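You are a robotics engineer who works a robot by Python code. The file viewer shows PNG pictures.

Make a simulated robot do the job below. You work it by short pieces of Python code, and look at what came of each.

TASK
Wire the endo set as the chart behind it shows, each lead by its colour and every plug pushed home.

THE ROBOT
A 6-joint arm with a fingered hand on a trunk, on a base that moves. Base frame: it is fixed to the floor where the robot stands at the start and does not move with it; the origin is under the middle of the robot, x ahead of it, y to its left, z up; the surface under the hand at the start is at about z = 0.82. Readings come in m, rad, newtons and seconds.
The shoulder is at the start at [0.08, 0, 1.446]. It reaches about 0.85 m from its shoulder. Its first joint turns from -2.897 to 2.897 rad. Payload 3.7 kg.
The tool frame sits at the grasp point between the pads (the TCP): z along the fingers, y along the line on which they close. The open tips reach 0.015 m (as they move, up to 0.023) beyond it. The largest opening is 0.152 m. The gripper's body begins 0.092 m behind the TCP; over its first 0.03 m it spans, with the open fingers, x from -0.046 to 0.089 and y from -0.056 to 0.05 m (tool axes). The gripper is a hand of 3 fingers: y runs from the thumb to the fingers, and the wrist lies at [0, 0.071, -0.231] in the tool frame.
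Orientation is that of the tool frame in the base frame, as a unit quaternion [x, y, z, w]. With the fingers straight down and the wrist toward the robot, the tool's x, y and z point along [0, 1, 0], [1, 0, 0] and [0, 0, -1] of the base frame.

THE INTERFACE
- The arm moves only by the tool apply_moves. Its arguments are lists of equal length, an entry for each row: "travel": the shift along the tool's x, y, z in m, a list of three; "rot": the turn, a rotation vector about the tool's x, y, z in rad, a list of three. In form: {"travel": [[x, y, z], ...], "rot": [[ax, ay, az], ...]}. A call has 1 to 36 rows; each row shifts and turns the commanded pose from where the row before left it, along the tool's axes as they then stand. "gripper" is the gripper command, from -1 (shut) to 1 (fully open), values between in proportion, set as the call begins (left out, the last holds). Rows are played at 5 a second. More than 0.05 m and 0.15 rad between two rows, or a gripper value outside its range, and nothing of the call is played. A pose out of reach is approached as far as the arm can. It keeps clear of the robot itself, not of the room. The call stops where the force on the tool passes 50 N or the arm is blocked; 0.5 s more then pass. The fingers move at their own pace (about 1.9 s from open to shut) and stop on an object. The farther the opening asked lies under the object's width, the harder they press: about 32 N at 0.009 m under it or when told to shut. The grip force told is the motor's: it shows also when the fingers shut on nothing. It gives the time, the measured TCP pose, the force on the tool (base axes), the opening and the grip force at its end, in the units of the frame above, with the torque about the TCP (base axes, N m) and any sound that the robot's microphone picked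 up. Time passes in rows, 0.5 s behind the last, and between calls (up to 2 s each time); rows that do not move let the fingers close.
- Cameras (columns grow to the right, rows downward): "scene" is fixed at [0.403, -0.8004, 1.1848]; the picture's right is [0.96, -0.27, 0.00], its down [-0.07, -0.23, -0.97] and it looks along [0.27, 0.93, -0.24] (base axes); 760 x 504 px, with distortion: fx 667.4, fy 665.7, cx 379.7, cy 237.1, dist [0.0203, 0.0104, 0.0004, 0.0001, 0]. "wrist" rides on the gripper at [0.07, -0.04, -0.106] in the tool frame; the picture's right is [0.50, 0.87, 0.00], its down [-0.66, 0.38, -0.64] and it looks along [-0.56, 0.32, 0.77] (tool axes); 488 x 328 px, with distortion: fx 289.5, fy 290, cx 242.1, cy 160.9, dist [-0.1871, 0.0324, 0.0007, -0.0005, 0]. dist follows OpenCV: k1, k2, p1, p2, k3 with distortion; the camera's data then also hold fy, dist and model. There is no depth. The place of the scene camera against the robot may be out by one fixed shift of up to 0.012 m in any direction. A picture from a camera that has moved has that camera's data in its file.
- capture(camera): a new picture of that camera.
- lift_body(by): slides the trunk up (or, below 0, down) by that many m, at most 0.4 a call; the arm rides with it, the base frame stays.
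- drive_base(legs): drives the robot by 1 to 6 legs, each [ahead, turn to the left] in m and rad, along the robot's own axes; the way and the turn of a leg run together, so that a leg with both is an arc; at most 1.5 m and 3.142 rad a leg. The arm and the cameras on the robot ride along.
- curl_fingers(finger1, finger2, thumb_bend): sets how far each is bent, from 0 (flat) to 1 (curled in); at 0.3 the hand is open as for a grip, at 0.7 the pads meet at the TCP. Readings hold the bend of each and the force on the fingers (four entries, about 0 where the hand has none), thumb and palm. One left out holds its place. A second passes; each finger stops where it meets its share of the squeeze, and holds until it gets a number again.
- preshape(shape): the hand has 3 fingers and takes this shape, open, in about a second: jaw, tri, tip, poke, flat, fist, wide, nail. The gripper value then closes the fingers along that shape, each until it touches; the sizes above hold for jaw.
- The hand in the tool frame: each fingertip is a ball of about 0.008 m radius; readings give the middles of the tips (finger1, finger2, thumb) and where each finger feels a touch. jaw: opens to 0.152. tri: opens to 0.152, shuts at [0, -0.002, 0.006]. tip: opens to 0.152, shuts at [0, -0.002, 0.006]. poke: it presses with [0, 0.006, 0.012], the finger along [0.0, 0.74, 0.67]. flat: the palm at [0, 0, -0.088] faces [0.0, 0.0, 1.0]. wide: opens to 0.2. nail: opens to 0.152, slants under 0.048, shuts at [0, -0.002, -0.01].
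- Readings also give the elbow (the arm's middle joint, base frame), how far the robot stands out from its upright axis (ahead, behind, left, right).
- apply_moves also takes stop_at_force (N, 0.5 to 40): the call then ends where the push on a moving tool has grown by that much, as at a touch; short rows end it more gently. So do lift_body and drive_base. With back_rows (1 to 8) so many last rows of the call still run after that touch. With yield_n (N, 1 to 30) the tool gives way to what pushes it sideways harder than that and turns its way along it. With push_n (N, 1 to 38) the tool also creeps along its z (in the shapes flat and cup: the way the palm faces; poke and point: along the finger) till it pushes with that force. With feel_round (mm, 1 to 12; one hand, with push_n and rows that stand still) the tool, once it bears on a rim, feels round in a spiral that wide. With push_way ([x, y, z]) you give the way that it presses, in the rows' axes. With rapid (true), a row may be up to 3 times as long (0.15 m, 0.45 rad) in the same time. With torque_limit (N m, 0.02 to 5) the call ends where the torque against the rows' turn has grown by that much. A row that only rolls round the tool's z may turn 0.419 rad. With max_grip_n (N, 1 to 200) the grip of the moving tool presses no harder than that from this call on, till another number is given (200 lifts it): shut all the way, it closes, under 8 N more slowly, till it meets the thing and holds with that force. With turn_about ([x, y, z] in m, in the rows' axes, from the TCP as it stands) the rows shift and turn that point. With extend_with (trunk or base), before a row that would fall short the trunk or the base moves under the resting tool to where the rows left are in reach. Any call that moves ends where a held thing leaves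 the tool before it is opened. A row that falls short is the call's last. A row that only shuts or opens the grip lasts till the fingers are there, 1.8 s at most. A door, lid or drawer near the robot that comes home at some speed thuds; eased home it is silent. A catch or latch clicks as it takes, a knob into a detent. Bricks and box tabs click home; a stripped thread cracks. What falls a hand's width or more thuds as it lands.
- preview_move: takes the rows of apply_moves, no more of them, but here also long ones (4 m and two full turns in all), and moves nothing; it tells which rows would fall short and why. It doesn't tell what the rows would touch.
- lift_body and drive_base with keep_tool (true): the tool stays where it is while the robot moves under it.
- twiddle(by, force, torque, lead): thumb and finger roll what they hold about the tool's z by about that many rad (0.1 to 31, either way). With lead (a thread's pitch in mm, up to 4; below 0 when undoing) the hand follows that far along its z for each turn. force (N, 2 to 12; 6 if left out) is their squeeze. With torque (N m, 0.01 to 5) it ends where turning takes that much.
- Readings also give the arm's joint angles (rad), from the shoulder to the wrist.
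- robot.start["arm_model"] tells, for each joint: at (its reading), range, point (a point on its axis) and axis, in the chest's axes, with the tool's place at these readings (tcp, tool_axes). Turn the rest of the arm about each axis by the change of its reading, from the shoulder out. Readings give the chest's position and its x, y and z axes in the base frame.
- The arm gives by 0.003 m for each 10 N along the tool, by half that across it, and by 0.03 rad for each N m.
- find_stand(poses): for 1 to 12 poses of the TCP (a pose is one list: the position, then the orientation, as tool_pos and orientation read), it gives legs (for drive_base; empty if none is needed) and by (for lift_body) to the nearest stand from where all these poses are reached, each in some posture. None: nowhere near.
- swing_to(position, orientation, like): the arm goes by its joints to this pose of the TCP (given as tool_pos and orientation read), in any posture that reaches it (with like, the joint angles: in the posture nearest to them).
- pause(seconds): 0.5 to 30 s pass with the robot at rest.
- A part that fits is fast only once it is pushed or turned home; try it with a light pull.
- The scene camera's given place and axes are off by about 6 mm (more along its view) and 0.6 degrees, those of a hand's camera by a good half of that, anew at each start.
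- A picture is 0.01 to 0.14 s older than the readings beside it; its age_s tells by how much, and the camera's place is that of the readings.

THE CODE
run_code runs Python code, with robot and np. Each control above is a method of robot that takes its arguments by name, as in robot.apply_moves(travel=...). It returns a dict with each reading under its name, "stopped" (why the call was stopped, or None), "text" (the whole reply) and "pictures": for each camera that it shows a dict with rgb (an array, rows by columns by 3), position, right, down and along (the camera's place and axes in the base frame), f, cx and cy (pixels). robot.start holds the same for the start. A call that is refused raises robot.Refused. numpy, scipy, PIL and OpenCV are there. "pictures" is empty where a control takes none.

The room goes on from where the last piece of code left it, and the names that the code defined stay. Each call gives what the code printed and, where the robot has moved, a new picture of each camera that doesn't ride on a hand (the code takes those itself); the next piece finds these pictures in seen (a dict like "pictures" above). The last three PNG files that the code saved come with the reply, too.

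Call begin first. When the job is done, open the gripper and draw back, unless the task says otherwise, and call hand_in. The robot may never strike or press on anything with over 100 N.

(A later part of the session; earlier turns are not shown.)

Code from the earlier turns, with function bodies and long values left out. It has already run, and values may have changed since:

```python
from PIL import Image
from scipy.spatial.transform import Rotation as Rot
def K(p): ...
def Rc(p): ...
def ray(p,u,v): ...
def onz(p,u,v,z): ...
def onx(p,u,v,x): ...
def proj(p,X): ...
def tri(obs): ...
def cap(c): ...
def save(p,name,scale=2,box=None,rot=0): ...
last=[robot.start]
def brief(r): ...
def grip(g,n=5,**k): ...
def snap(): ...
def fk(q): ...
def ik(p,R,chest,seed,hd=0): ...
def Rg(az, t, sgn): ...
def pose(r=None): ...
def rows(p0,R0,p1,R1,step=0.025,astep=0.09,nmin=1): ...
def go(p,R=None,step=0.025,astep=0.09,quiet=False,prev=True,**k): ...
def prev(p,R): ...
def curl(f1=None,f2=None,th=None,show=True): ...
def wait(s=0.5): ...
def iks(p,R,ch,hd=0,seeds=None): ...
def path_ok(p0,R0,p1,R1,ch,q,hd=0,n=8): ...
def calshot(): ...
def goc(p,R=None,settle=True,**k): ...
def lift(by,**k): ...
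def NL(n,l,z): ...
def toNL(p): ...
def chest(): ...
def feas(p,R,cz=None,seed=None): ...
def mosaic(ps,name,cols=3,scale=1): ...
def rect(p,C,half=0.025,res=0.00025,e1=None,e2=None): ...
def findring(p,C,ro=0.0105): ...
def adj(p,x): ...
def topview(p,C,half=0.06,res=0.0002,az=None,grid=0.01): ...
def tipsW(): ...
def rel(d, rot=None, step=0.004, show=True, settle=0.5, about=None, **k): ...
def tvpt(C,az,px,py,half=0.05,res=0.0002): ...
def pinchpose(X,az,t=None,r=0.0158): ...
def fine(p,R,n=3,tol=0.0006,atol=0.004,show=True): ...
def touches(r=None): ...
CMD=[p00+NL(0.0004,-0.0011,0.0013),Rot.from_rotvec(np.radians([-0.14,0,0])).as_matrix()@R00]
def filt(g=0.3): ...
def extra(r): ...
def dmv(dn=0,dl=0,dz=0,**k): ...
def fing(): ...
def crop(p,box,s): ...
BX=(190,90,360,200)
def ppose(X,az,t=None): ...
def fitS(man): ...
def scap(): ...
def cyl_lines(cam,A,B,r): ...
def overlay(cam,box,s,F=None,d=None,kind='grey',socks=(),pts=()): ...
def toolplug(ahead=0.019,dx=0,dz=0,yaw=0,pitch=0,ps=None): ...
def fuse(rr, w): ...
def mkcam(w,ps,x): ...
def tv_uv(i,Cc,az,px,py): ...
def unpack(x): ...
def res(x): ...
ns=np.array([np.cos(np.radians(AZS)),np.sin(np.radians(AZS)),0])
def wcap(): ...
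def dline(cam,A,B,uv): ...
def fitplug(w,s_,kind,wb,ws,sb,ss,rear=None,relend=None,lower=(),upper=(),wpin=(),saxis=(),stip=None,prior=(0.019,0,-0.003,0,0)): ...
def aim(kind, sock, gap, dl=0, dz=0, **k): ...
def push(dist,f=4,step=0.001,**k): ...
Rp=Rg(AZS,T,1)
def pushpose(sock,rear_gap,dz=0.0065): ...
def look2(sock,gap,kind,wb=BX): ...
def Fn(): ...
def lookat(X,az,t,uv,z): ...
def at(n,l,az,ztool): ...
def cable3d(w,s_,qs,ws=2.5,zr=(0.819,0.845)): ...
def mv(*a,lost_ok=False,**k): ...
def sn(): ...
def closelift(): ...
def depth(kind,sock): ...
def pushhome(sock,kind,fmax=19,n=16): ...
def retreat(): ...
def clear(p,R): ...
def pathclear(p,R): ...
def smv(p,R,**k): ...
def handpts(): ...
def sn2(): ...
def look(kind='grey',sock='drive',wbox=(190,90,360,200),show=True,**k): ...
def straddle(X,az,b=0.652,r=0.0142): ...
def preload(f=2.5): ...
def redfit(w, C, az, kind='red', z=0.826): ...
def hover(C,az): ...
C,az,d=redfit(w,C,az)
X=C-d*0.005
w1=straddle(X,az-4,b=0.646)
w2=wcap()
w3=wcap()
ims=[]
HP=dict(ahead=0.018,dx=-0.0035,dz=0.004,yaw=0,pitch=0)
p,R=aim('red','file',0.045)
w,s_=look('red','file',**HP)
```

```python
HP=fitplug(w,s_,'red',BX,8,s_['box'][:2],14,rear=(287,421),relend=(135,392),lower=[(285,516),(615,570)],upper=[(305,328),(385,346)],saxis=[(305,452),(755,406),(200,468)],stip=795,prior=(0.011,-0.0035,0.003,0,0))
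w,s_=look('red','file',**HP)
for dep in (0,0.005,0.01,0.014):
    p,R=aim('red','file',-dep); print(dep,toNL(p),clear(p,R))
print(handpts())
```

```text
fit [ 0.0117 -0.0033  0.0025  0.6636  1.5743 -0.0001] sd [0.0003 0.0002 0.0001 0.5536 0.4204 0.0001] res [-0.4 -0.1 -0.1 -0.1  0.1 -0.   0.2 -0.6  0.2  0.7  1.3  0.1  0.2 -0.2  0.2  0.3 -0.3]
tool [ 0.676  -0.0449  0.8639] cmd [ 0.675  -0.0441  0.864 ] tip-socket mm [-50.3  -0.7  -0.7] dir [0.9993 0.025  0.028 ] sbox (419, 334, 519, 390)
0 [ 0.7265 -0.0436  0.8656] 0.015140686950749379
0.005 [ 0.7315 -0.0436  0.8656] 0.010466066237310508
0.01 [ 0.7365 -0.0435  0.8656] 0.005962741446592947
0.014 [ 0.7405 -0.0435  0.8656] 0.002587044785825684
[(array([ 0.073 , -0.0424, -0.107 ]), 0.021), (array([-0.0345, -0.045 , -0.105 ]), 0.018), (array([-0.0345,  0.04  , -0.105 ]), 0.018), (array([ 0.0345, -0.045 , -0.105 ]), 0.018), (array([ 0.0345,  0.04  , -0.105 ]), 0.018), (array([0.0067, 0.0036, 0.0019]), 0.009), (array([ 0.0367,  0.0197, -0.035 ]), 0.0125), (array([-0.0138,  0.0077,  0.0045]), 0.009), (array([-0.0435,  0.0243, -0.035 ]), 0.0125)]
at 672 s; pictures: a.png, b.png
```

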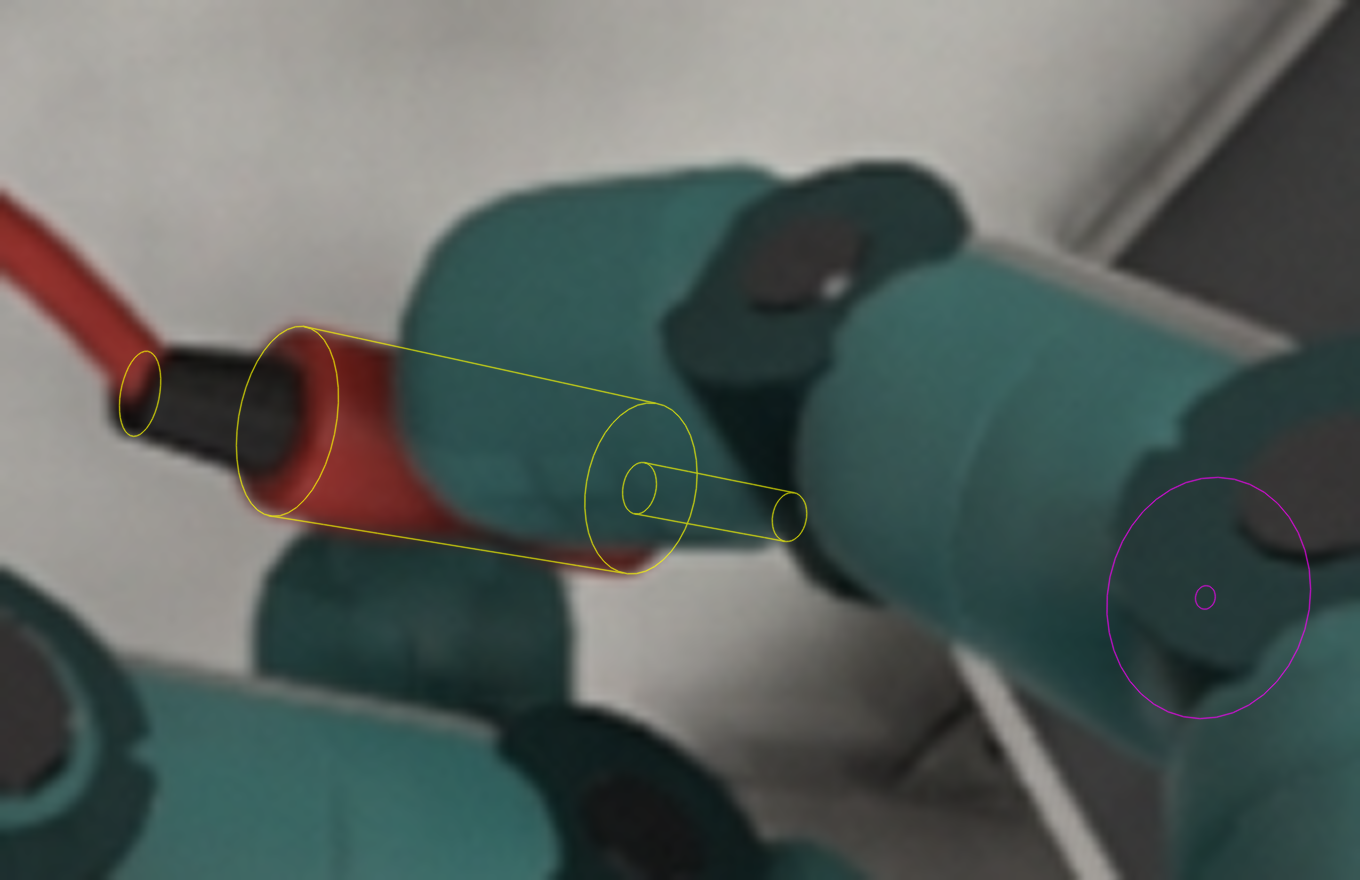

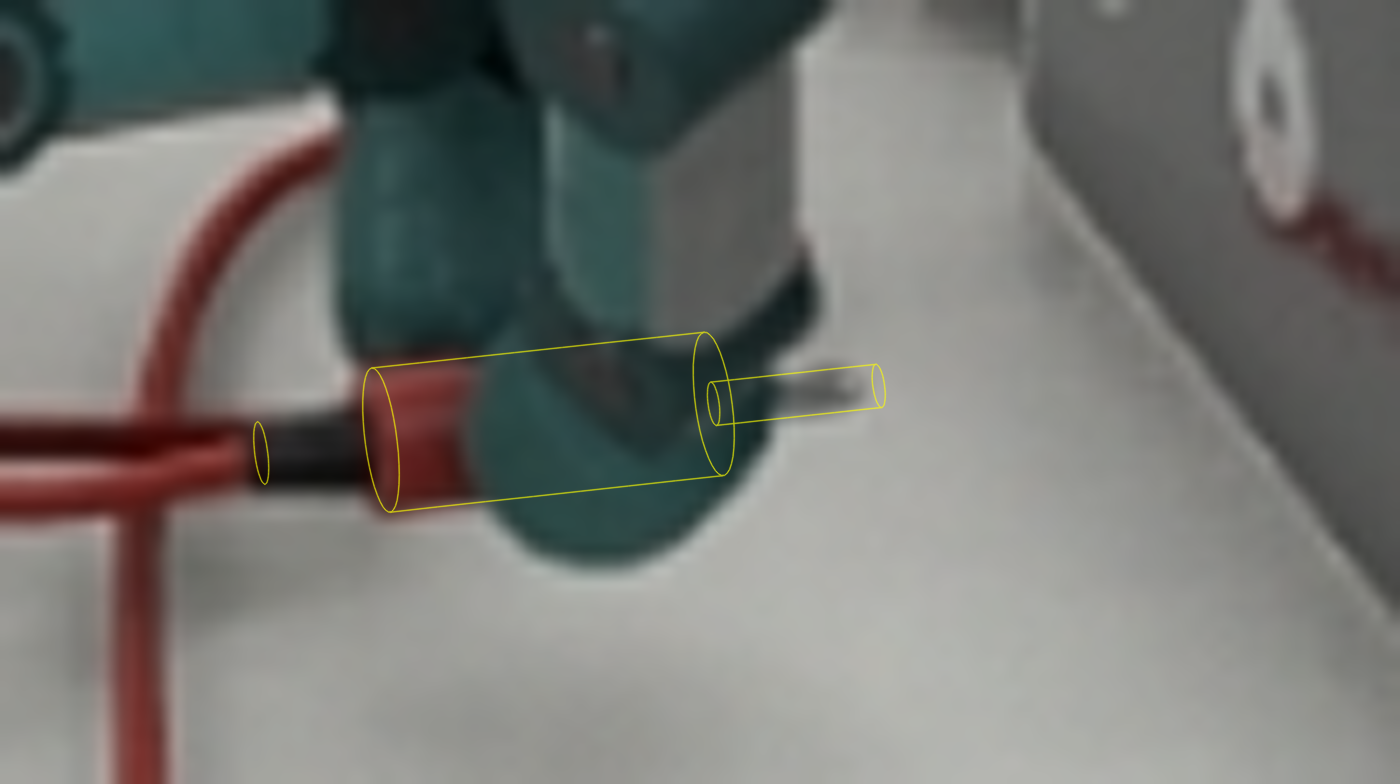

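```python
p,R=aim('red','file',0.012); smv(p,R,step=0.004,astep=0.03)
p,R=aim('red','file',0.003); mv(p,R,step=0.002,stop_at_force=2); fing()
w,s_=look('red','file',**HP)
```

```text
clear 0.027 NL [ 0.7155 -0.0416  0.8657] err [1.  2.1 0.1] [-0.1 -0.1 -0.1] F [-0.  -0.1 -0.3] ff [12.4, 12.5] q5 -1.82 ['touch: [[0.0018, 0.0058, 0.0089], [-0.0092, 0.008, 0.0076], -]']
NL [ 0.7242 -0.0425  0.8665] err [0.6 1.2 0.9] [-0.1 -0.1 -0.1] F [ 0.1 -0.5 -0.1] ff [12.4, 12.5] q5 -1.805 ['touch: [[0.0019, 0.0063, 0.0095], [-0.0087, 0.0081, 0.0068], -]']
tips [[0.0067, 0.0036, 0.0019], [-0.0138, 0.0077, 0.0045]] ['touch: [[0.0022, 0.0063, 0.009], [-0.0086, 0.0078, 0.0067], -]'] ff [12.4, 12.5, 0.0] bend [0.71, 0.67, 1.0]
tool [ 0.7245 -0.0435  0.8667] cmd [ 0.7237 -0.0434  0.8658] tip-socket mm [-2.1  0.   1.1] dir [1.     0.0069 0.0014] sbox (459, 329, 559, 385)
at 677 s; pictures: scene, a.png, b.png
```

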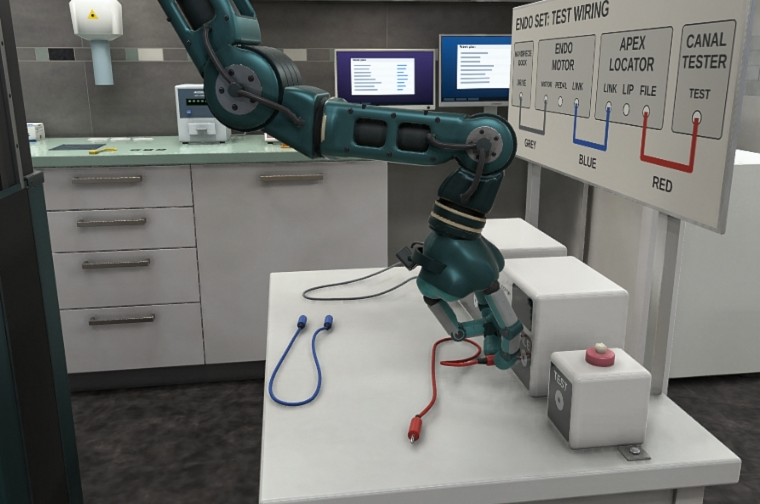

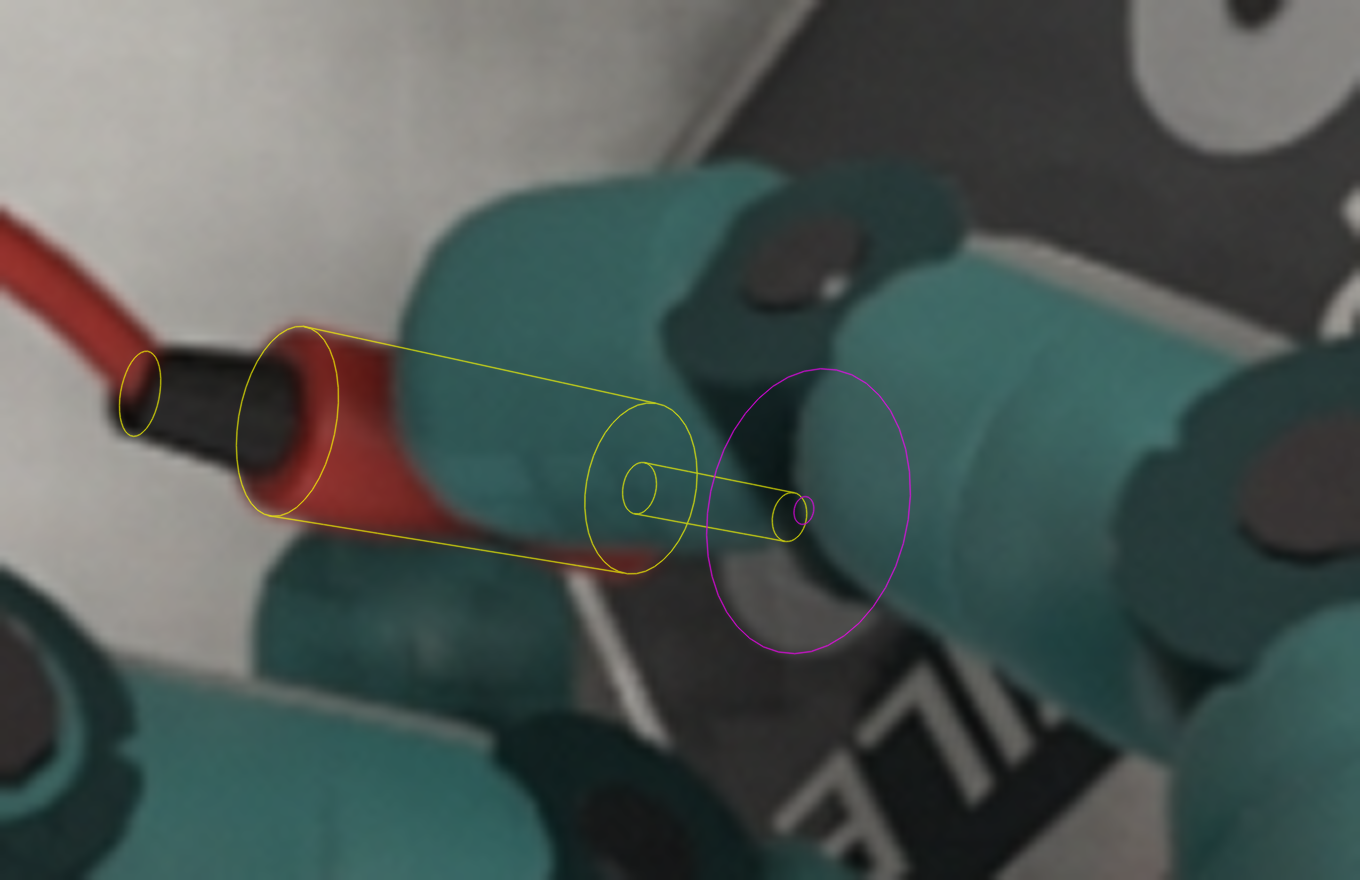

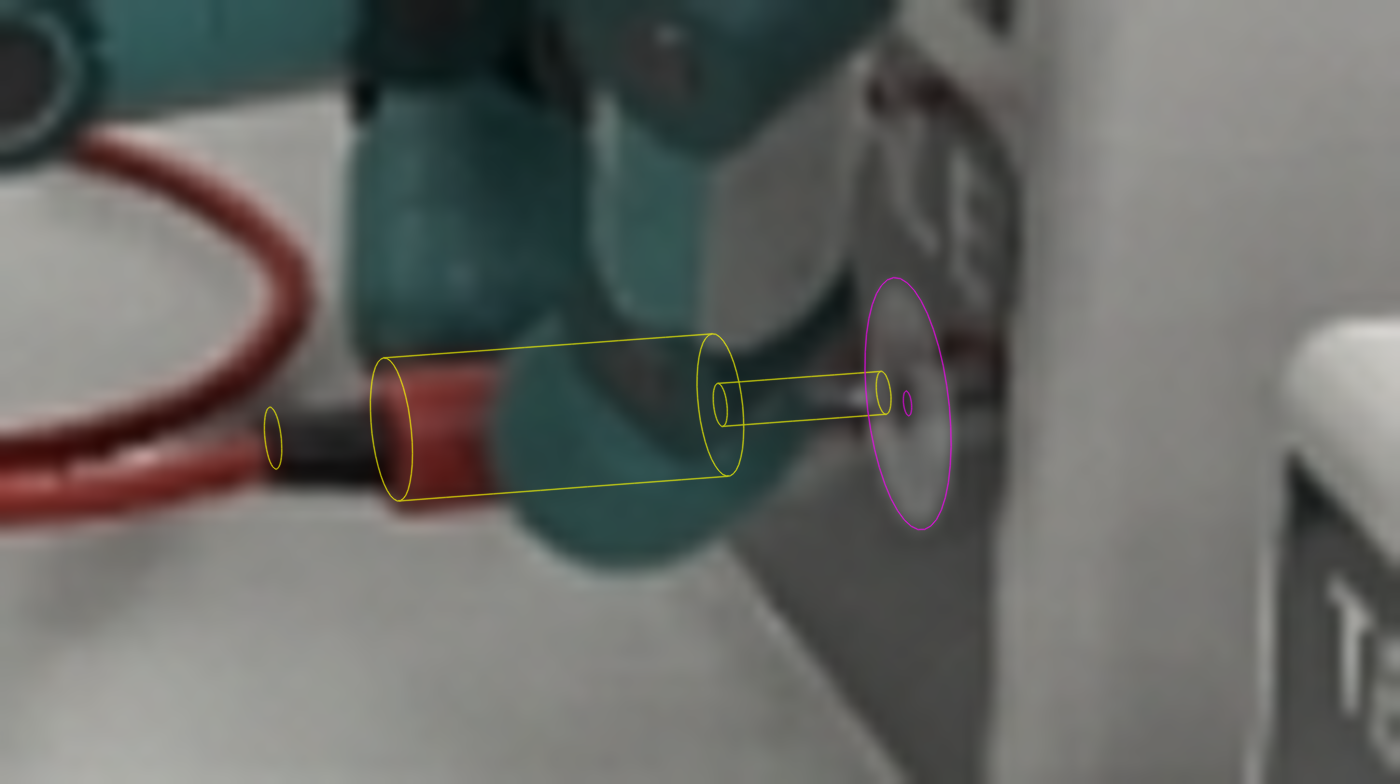

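```python
def insert(kind,sock,maxd=0.009,fmax=6,n=8,st=0.002):
    for i in range(n):
        r=push(st,3.5,show=False); l=last[0]
        dp=depth(kind,sock); print('depth %.1f'%(dp*1e3),'F',toNL(l.get('mean force',l['force'])).round(1),'ff',l['finger forces'][:2],touches(),[x for x in r['text'].split('\n') if 'heard' in x])
        if r['stopped'] or dp>maxd or Fn()>fmax: break
insert('red','file',maxd=0.007,fmax=4.5)
w,s_=look('red','file',**HP)
```

```text
depth -0.2 F [-0.3 -0.1  0. ] ff [12.4, 12.5] ['touch: [[0.0018, 0.0064, 0.0094], [-0.0094, 0.008, 0.0075], -]'] []
depth 2.1 F [-0.2  0.2 -0.4] ff [12.7, 12.4] ['touch: [[0.0012, 0.0064, 0.0105], [-0.0088, 0.0066, 0.007], -]'] []
depth 3.0 F [-0.9  0.7 -0.4] ff [13.6, 12.2] ['touch: [[0.002, 0.0057, 0.0097], [-0.0087, 0.0072, 0.0072], -]'] []
depth 2.7 F [-1.9  0.9 -0.2] ff [14.1, 13.0] ['touch: [[0.0019, 0.0061, 0.0099], [-0.0091, 0.007, 0.0073], -]'] []
depth 4.5 F [-4.3  0.5 -0.4] ff [14.9, 13.9] ['touch: [[0.0017, 0.0063, 0.0102], [-0.0092, 0.0069, 0.0075], -]'] []
depth 6.3 F [-3.1  0.8 -0.4] ff [14.7, 13.6] ['touch: [[0.0022, 0.0059, 0.0103], [-0.0088, 0.0066, 0.0072], -]'] []
depth 8.1 F [-4.8  1.2 -0.2] ff [15.2, 13.9] ['touch: [[0.0015, 0.0063, 0.0099], [-0.009, 0.0072, 0.0067], -]'] []
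tool [ 0.7349 -0.0434  0.867 ] cmd [ 0.7377 -0.0432  0.8658] tip-socket mm [8.3 0.2 1.3] dir [ 1.      0.008  -0.0021] sbox (468, 328, 568, 384)
at 688 s; pictures: scene, a.png, b.png
```

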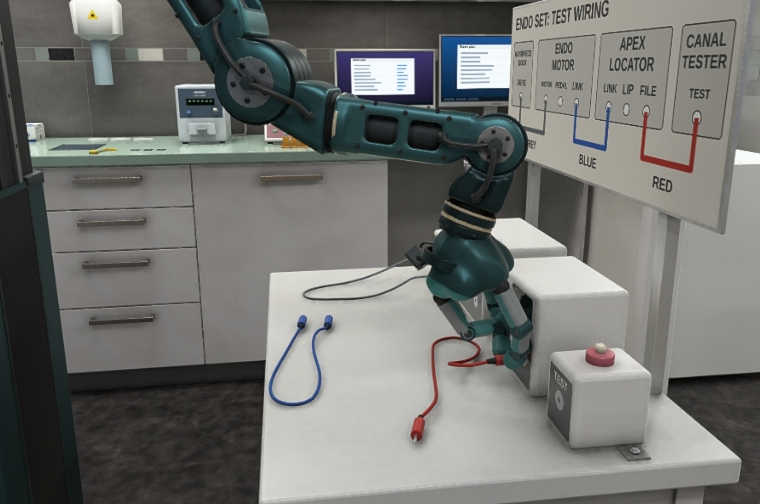

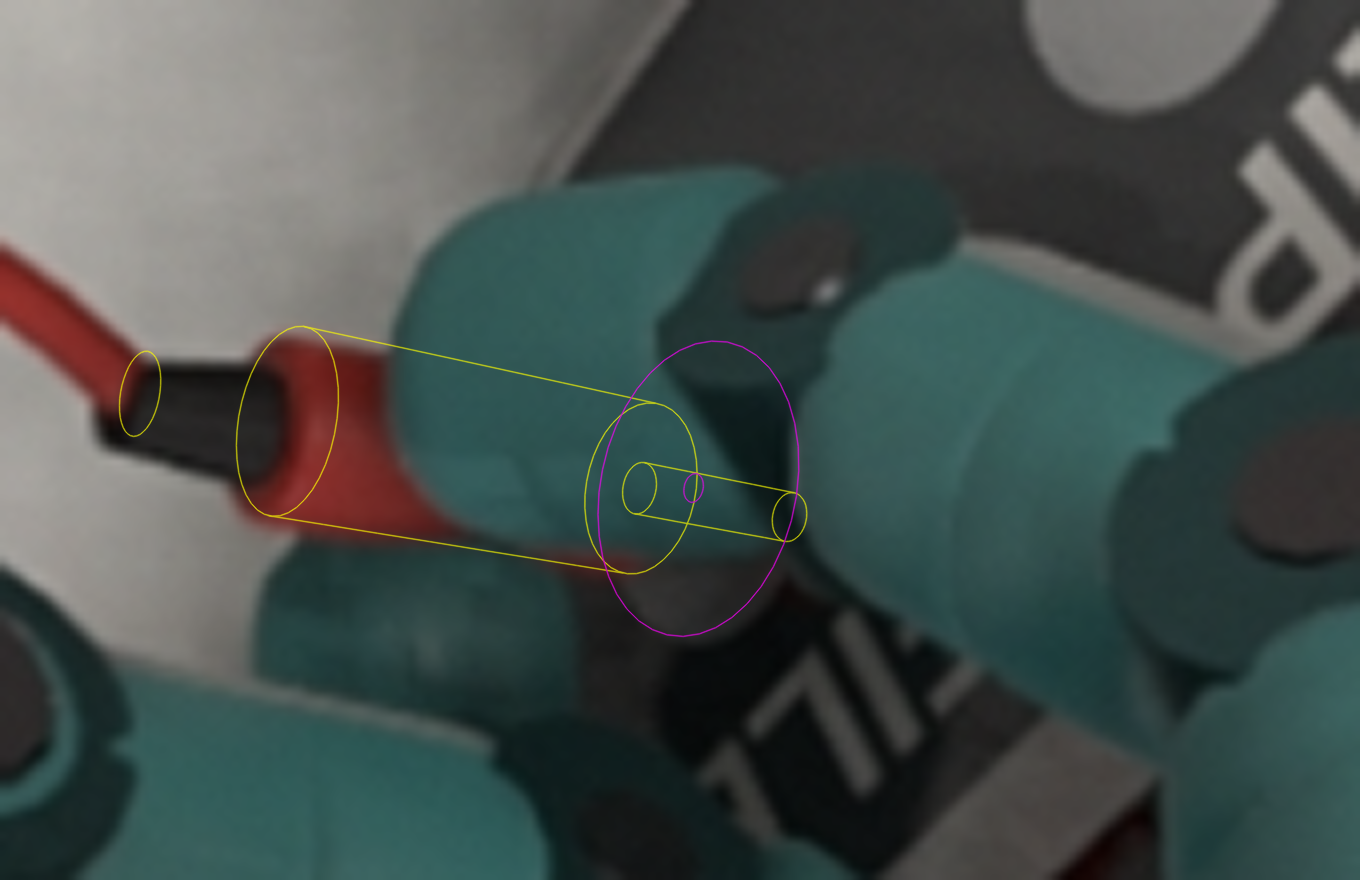

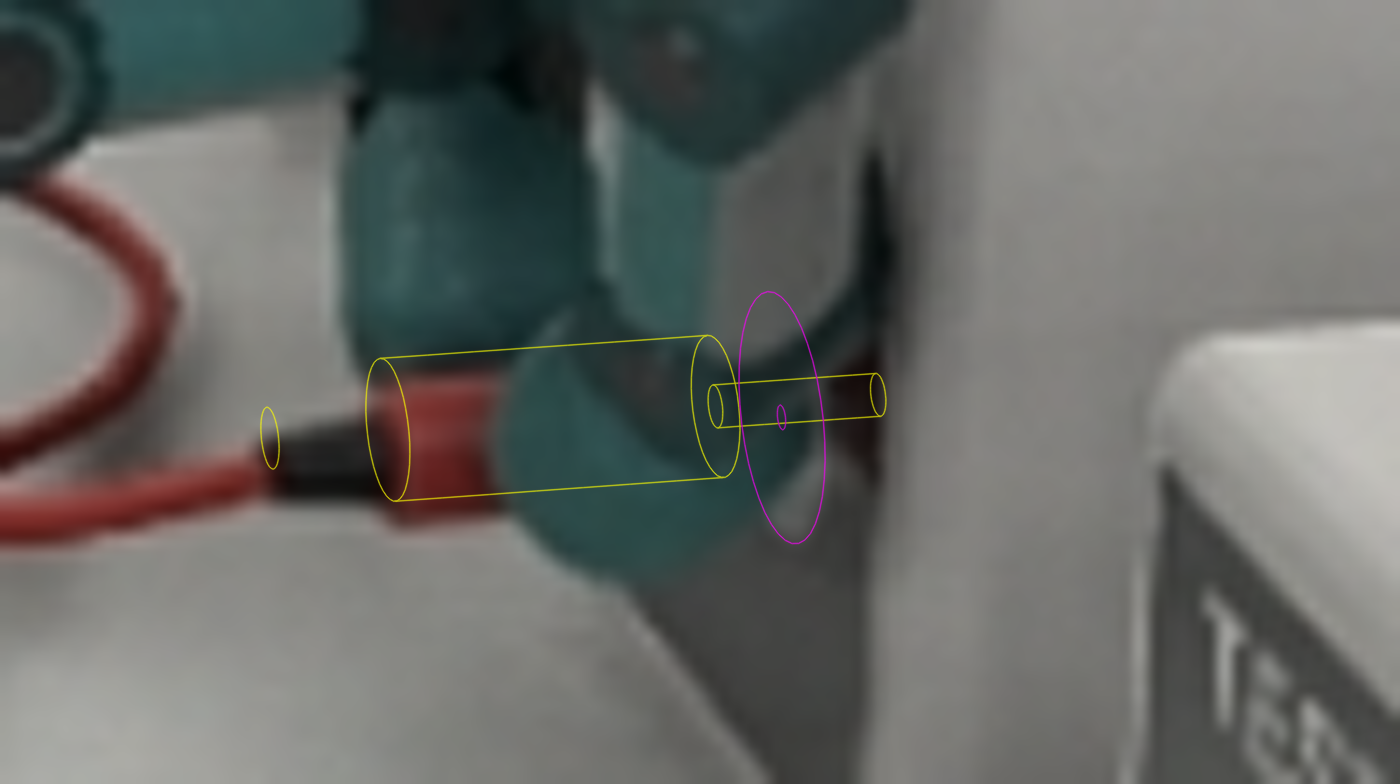

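```python
insert('red','file',maxd=0.0115,fmax=8,n=3,st=0.0015)
w,s_=look('red','file',**HP)
```

```text
depth 8.7 F [-6.   1.1  1.2] ff [14.2, 13.5] ['touch: [[0.002, 0.0063, 0.0093], [-0.0089, 0.0073, 0.0074], -]'] []
depth 8.8 F [-7.1  1.   0.8] ff [15.2, 14.3] ['touch: [[0.0021, 0.0061, 0.009], [-0.0093, 0.0077, 0.008], -]'] []
depth 8.8 F [-7.1  0.9  0.6] ff [15.2, 14.2] ['touch: [[0.002, 0.0062, 0.0088], [-0.0093, 0.0085, 0.0086], -]'] []
tool [ 0.736  -0.0449  0.8654] cmd [ 0.7422 -0.0432  0.8658] tip-socket mm [ 9.4 -1.4 -0.4] dir [ 1.      0.0054 -0.0053] sbox (469, 330, 569, 386)
at 692 s; pictures: scene, a.png, b.png
```

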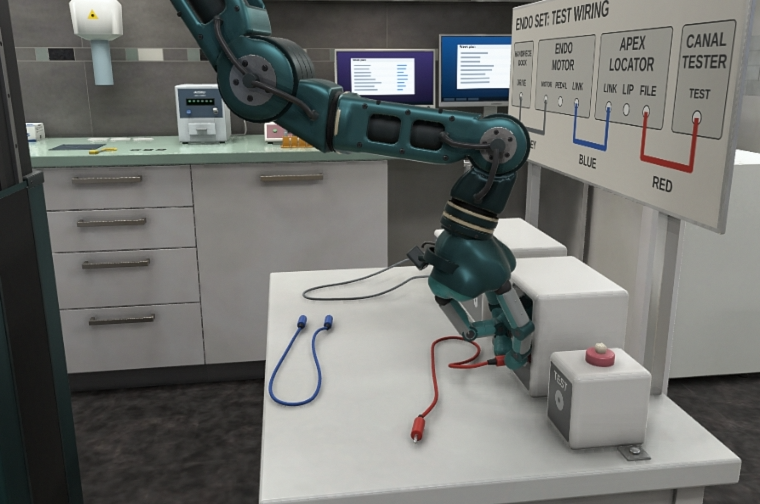

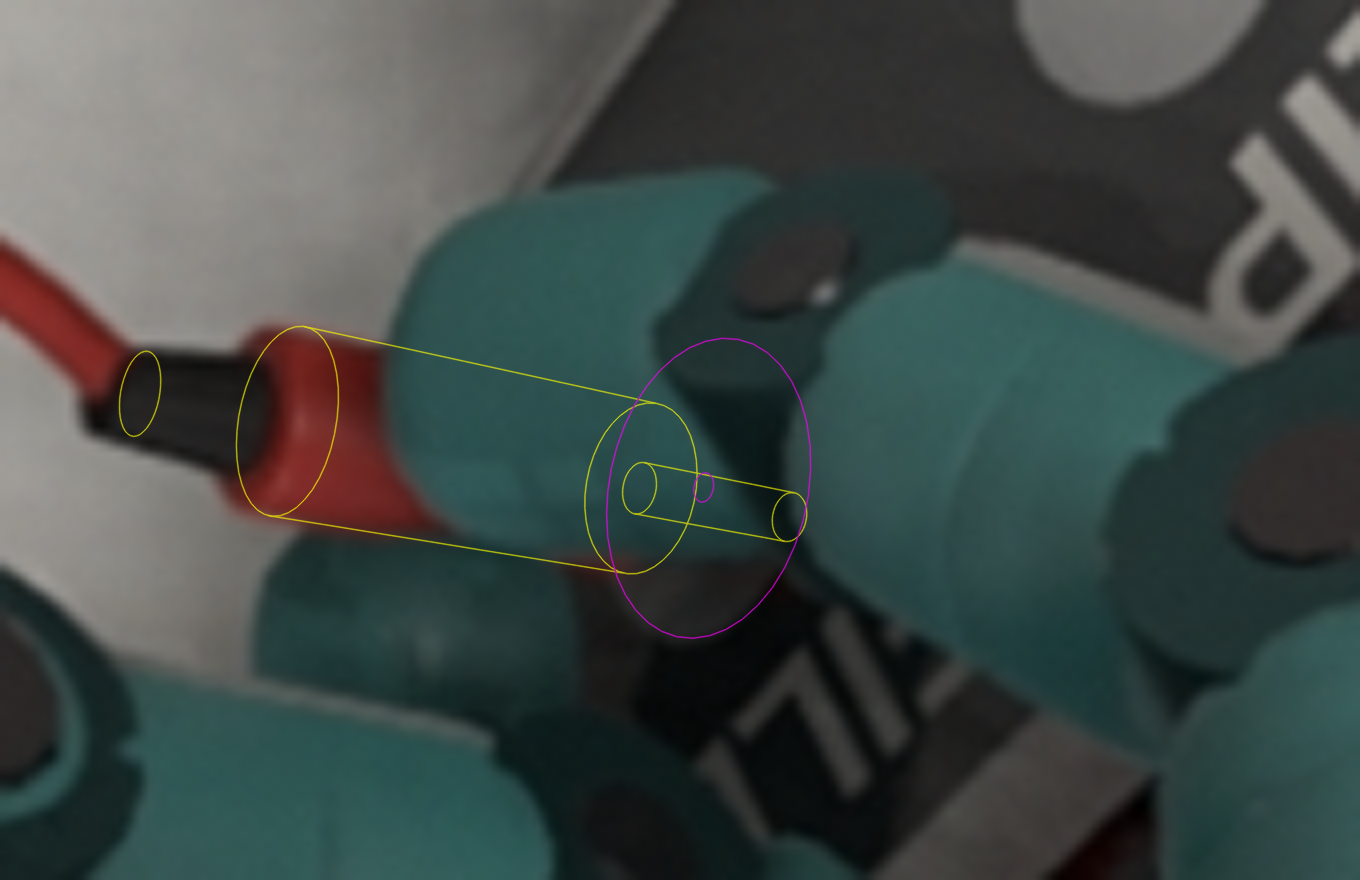

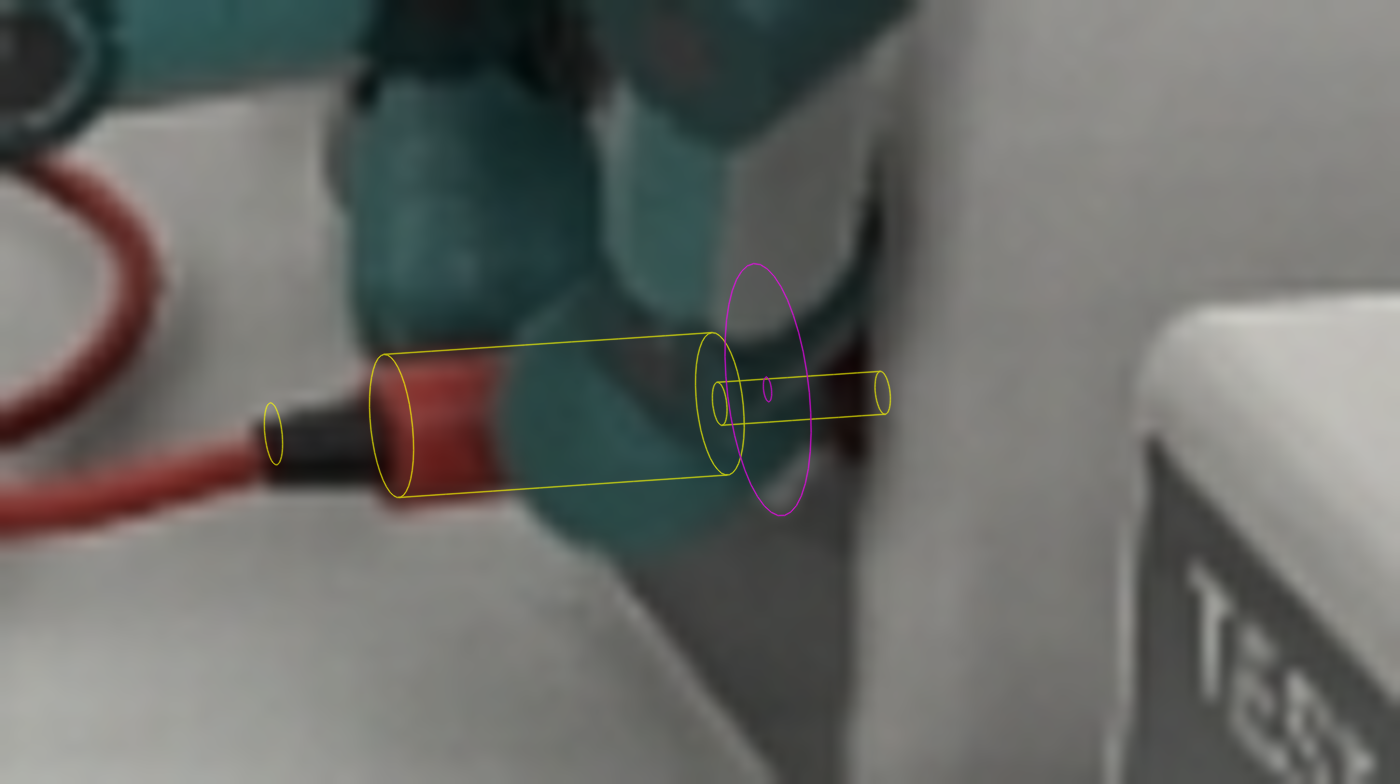

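```python
mv(CMD[0]-ns*0.0055,step=0.002,g=0,check=False); fing()
curl(0.675,0.64); wait(0.5); fing()
a=look2('file',0.006,'red')
mv(CMD[0]-ns*0.004,step=0.002,g=0,check=False,lost_ok=True); fing()
b=look2('file',0.006,'red')
Image.fromarray(np.vstack([a,b])).save('a.png')
print(toNL(pushpose('file',0.028+0.007+0.001,0.0045)), np.degrees(Rot.from_matrix(Rp@CMD[1].T).as_rotvec()))
```

```text
NL [ 0.7352 -0.0441  0.8652] err [-1.5 -0.8 -0.6] [-0.  0. -0.] F [0.6 0.3 1.3] ff [12.3, 12.2] q5 -1.772 ['touch: [[0.0018, 0.0058, 0.0081], [-0.0086, 0.0083, 0.0082], -]']
tips [[0.0069, 0.004, 0.0014], [-0.0138, 0.0077, 0.0045]] ['touch: [[0.0018, 0.0049, 0.0093], [-0.0089, 0.0089, 0.0077], -]'] ff [12.3, 12.2, 0.0] bend [0.72, 0.67, 1.0]
curl [0.67, 0.64, 1.0] [[0.0118, 0.007, 0.0059], [-0.0184, 0.0102, 0.0062], [-0.0004, 0.0288, -0.0401]] [0.0, 0.0, 0.0, 0.0, 0.0, 0.0] F [0.2, 0.6, -0.6] None
tips [[0.0118, 0.007, 0.0059], [-0.0184, 0.0102, 0.0062]] [] ff [0.0, 0.1, 0.0] bend [0.67, 0.64, 1.0]
NL [ 0.7339 -0.0436  0.8655] err [ 1.2 -0.3 -0.3] [-0.  0. -0.] F [-0.2  0.3  0. ] ff [0.0, 0.0] q5 -1.782 []
tips [[0.0118, 0.007, 0.0059], [-0.0184, 0.0102, 0.0062]] [] ff [0.0, 0.0, 0.0] bend [0.67, 0.64, 1.0]
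[ 0.7117 -0.0472  0.8629] [-0.1594 -1.549   0.6786]
at 697 s; pictures: scene, a.png
```

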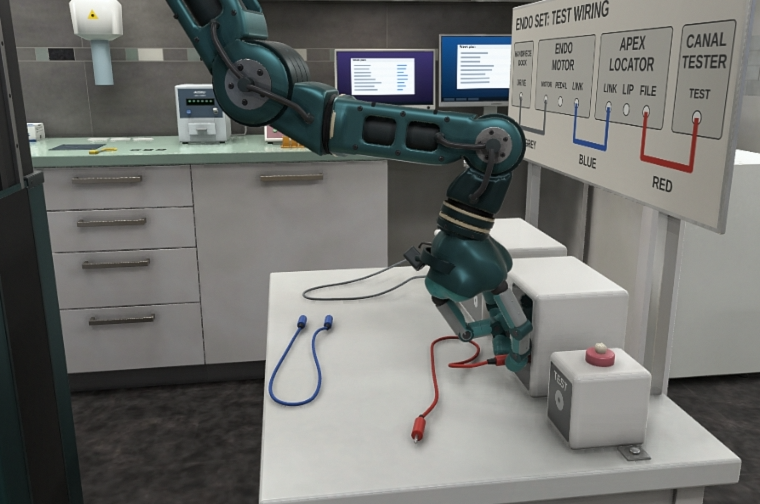

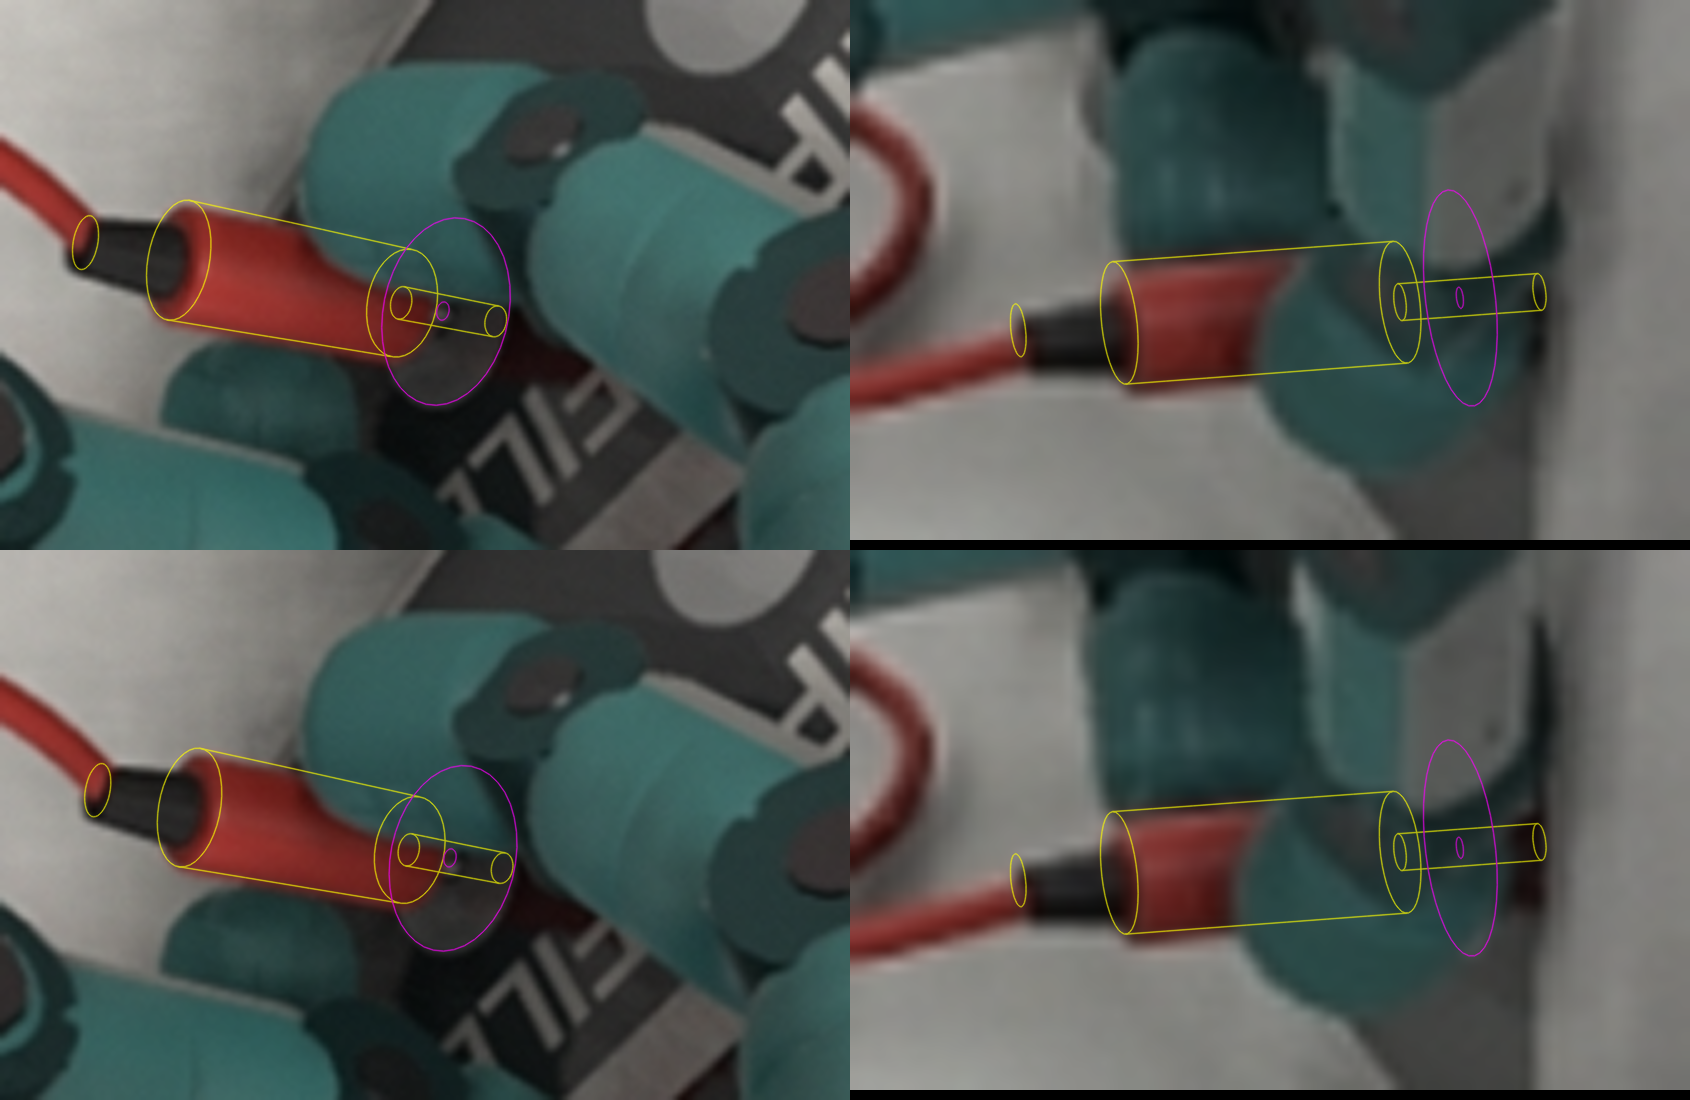

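```python
mv(CMD[0]-ns*0.008,step=0.003,g=0,check=False,lost_ok=True)
curl(0.64,0.64,show=False)
mv(pushpose('file',0.028+0.0055+0.001,0.004),Rp,step=0.003,stop_at_force=2,lost_ok=True)
a=look2('file',0.0055,'red')
curl(0.72,0.72); wait(0.6); fing()
b=look2('file',0.0055,'red')
Image.fromarray(np.vstack([a,b])).save('a.png')
```

```text
NL [ 0.7241 -0.045   0.8643] err [-0.6 -1.7 -1.5] [-0.  0. -0.] F [-0.2  0.5  0.1] ff [0.0, 0.0] q5 -1.792 []
NL [ 0.7124 -0.047   0.8624] err [-0.9  0.2 -0. ] [ 0.3 -0.  -0.2] F [ 0.1  0.2 -0.3] ff [0.0, 0.1] q5 -1.787 []
curl [0.69, 0.69, 1.0] [[0.0076, 0.0048, 0.0073], [-0.0076, 0.0049, 0.007], [-0.0005, 0.029, -0.0424]] [9.4, 11.9, 0.0, 0.0, 0.1, 0.0] F [1.8, 0.1, 2.7] None
tips [[0.0076, 0.0048, 0.0073], [-0.0076, 0.0049, 0.007]] ['touch: [[0.0025, 0.0047, 0.0081], [-0.0031, 0.0048, 0.0074], -]'] ff [9.3, 11.9, 0.0] bend [0.69, 0.69, 1.0]
at 703 s; pictures: scene, a.png
```

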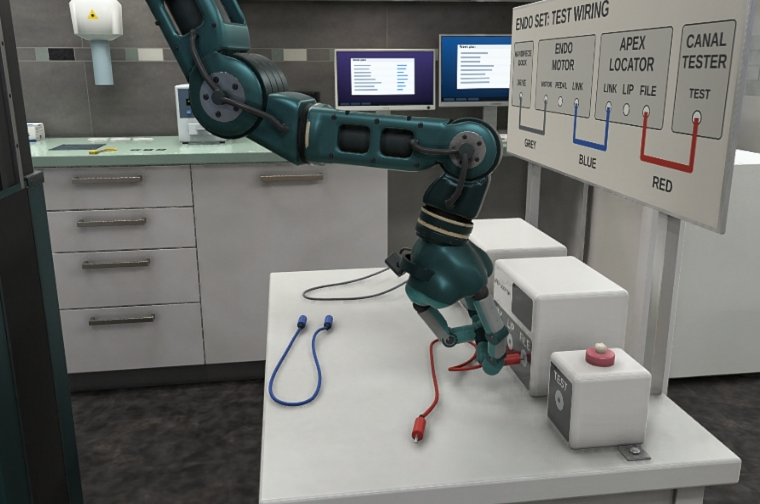

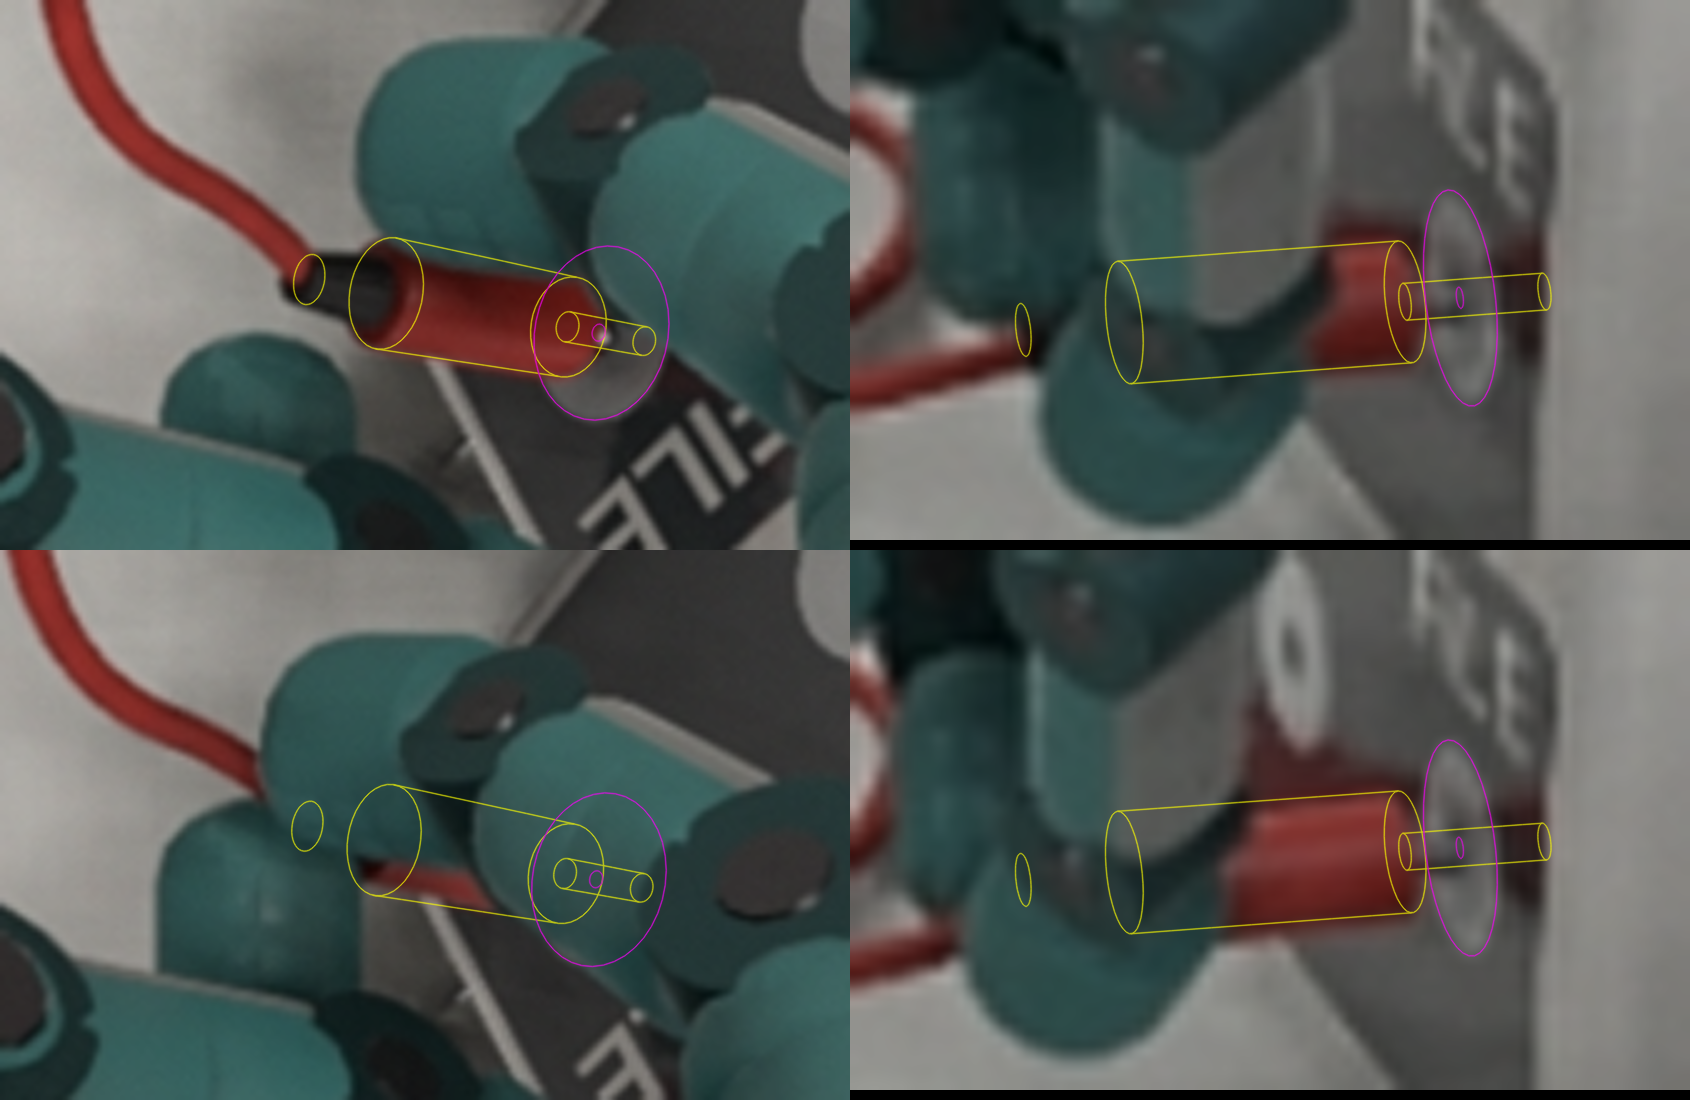

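```python
print(last[0]['mean force'])
dmv(dz=0.0006,g=0,lost_ok=True)
pushhome('file','red',fmax=17)
Image.fromarray(look2('file',0.0,'red')).save('a.png')
```

```text
[2.21, -0.4, 2.01]
NL [ 0.7132 -0.0468  0.8649] err [0.1 0.3 1.9] [ 0.3 -0.1 -0.1] F [ 3.2 -0.2  0.7] ff [8.9, 11.3] q5 -1.794 ['touch: [[0.0033, 0.0048, 0.0081], [-0.0034, 0.0056, 0.0085], -]']
NL [ 0.7136 -0.0469  0.8648] err [-1.4  0.2  1.8] [ 0.3  0.  -0.2] F [-1.2 -0.3  0.7] ff [10.1, 12.3] q5 -1.791 ['touch: [[0.0034, 0.005, 0.0076], [-0.0034, 0.0056, 0.0075], -]']
NL [ 0.7122 -0.047   0.864 ] err [-4.8  0.1  1. ] [ 0.3  0.2 -0.2] F [-3.1 -0.1  0.5] ff [10.8, 12.9] q5 -1.791 ['touch: [[0.003, 0.0051, 0.0069], [-0.003, 0.0048, 0.0081], -]']
NL [ 0.7126 -0.0472  0.8637] err [-6.4 -0.1  0.7] [ 0.2  0.3 -0.2] F [-6.1  0.8  0.8] ff [12.1, 13.9] q5 -1.789 ['touch: [[0.0026, 0.0048, 0.0086], [-0.0036, 0.0051, 0.0083], -]']
NL [ 0.7137 -0.0482  0.8609] err [-7.3 -1.2 -2.1] [ 0.3  0.3 -0.2] F [-8.5  0.4  0.3] ff [11.9, 12.8] q5 -1.784 ['touch: [[0.0026, 0.0054, 0.0078], [-0.0032, 0.0043, 0.0077], -]']
NL [ 0.7163 -0.048   0.8637] err [-6.7 -0.9  0.7] [ 0.2  0.4 -0.3] F [-9.5 -0.3  0.5] ff [13.7, 15.2] q5 -1.782 ['touch: [[0.0024, 0.0057, 0.0057], [-0.0028, 0.0047, 0.0049], -]']
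NL [ 0.7166 -0.0471  0.8638] err [-8.4 -0.1  0.8] [ 0.3  0.5 -0.2] F [-10.4  -0.1   0.3] ff [13.9, 15.5] q5 -1.784 ['touch: [[0.0033, 0.006, 0.0055], [-0.003, 0.0055, 0.0058], -]']
NL [ 0.7165 -0.048   0.8631] err [-10.5  -0.9   0.1] [ 0.4  0.6 -0.3] F [-12.   -0.    0.5] ff [14.6, 16.6] q5 -1.782 ['touch: [[0.003, 0.0046, 0.0059], [-0.0027, 0.0049, 0.006], -]']
NL [ 0.7201 -0.0471  0.8642] err [-9.  -0.1  1.2] [ 0.2  0.4 -0.3] F [-9.8 -0.2  0.4] ff [13.8, 15.3] q5 -1.777 ['touch: [[0.0035, 0.0056, 0.0071], [-0.0029, 0.0053, 0.0059], -]', 'heard: snap']
NL [ 0.72   -0.0476  0.8635] err [-11.   -0.6   0.5] [ 0.4  0.7 -0.3] F [-11.8   0.9   0.6] ff [15.4, 16.2] q5 -1.777 ['touch: [[0.0022, 0.0049, 0.0063], [-0.0032, 0.0057, 0.006], -]']
NL [ 0.7203 -0.0473  0.8634] err [-12.7  -0.3   0.4] [ 0.4  0.7 -0.3] F [-14.6   0.1   1.2] ff [16.5, 17.6] q5 -1.777 ['touch: [[0.0027, 0.0046, 0.0059], [-0.0026, 0.0041, 0.0055], -]']
NL [ 0.7224 -0.047   0.8642] err [-12.7  -0.    1.2] [ 0.3  0.7 -0.3] F [-18.1  -1.1   4.4] ff [18.4, 19.5] q5 -1.777 ['touch: [[0.0041, 0.006, 0.0083], [-0.0023, 0.0035, 0.0083], -]']
snap True n past lim -0.005476755521771626
at 720 s; pictures: scene, a.png
```

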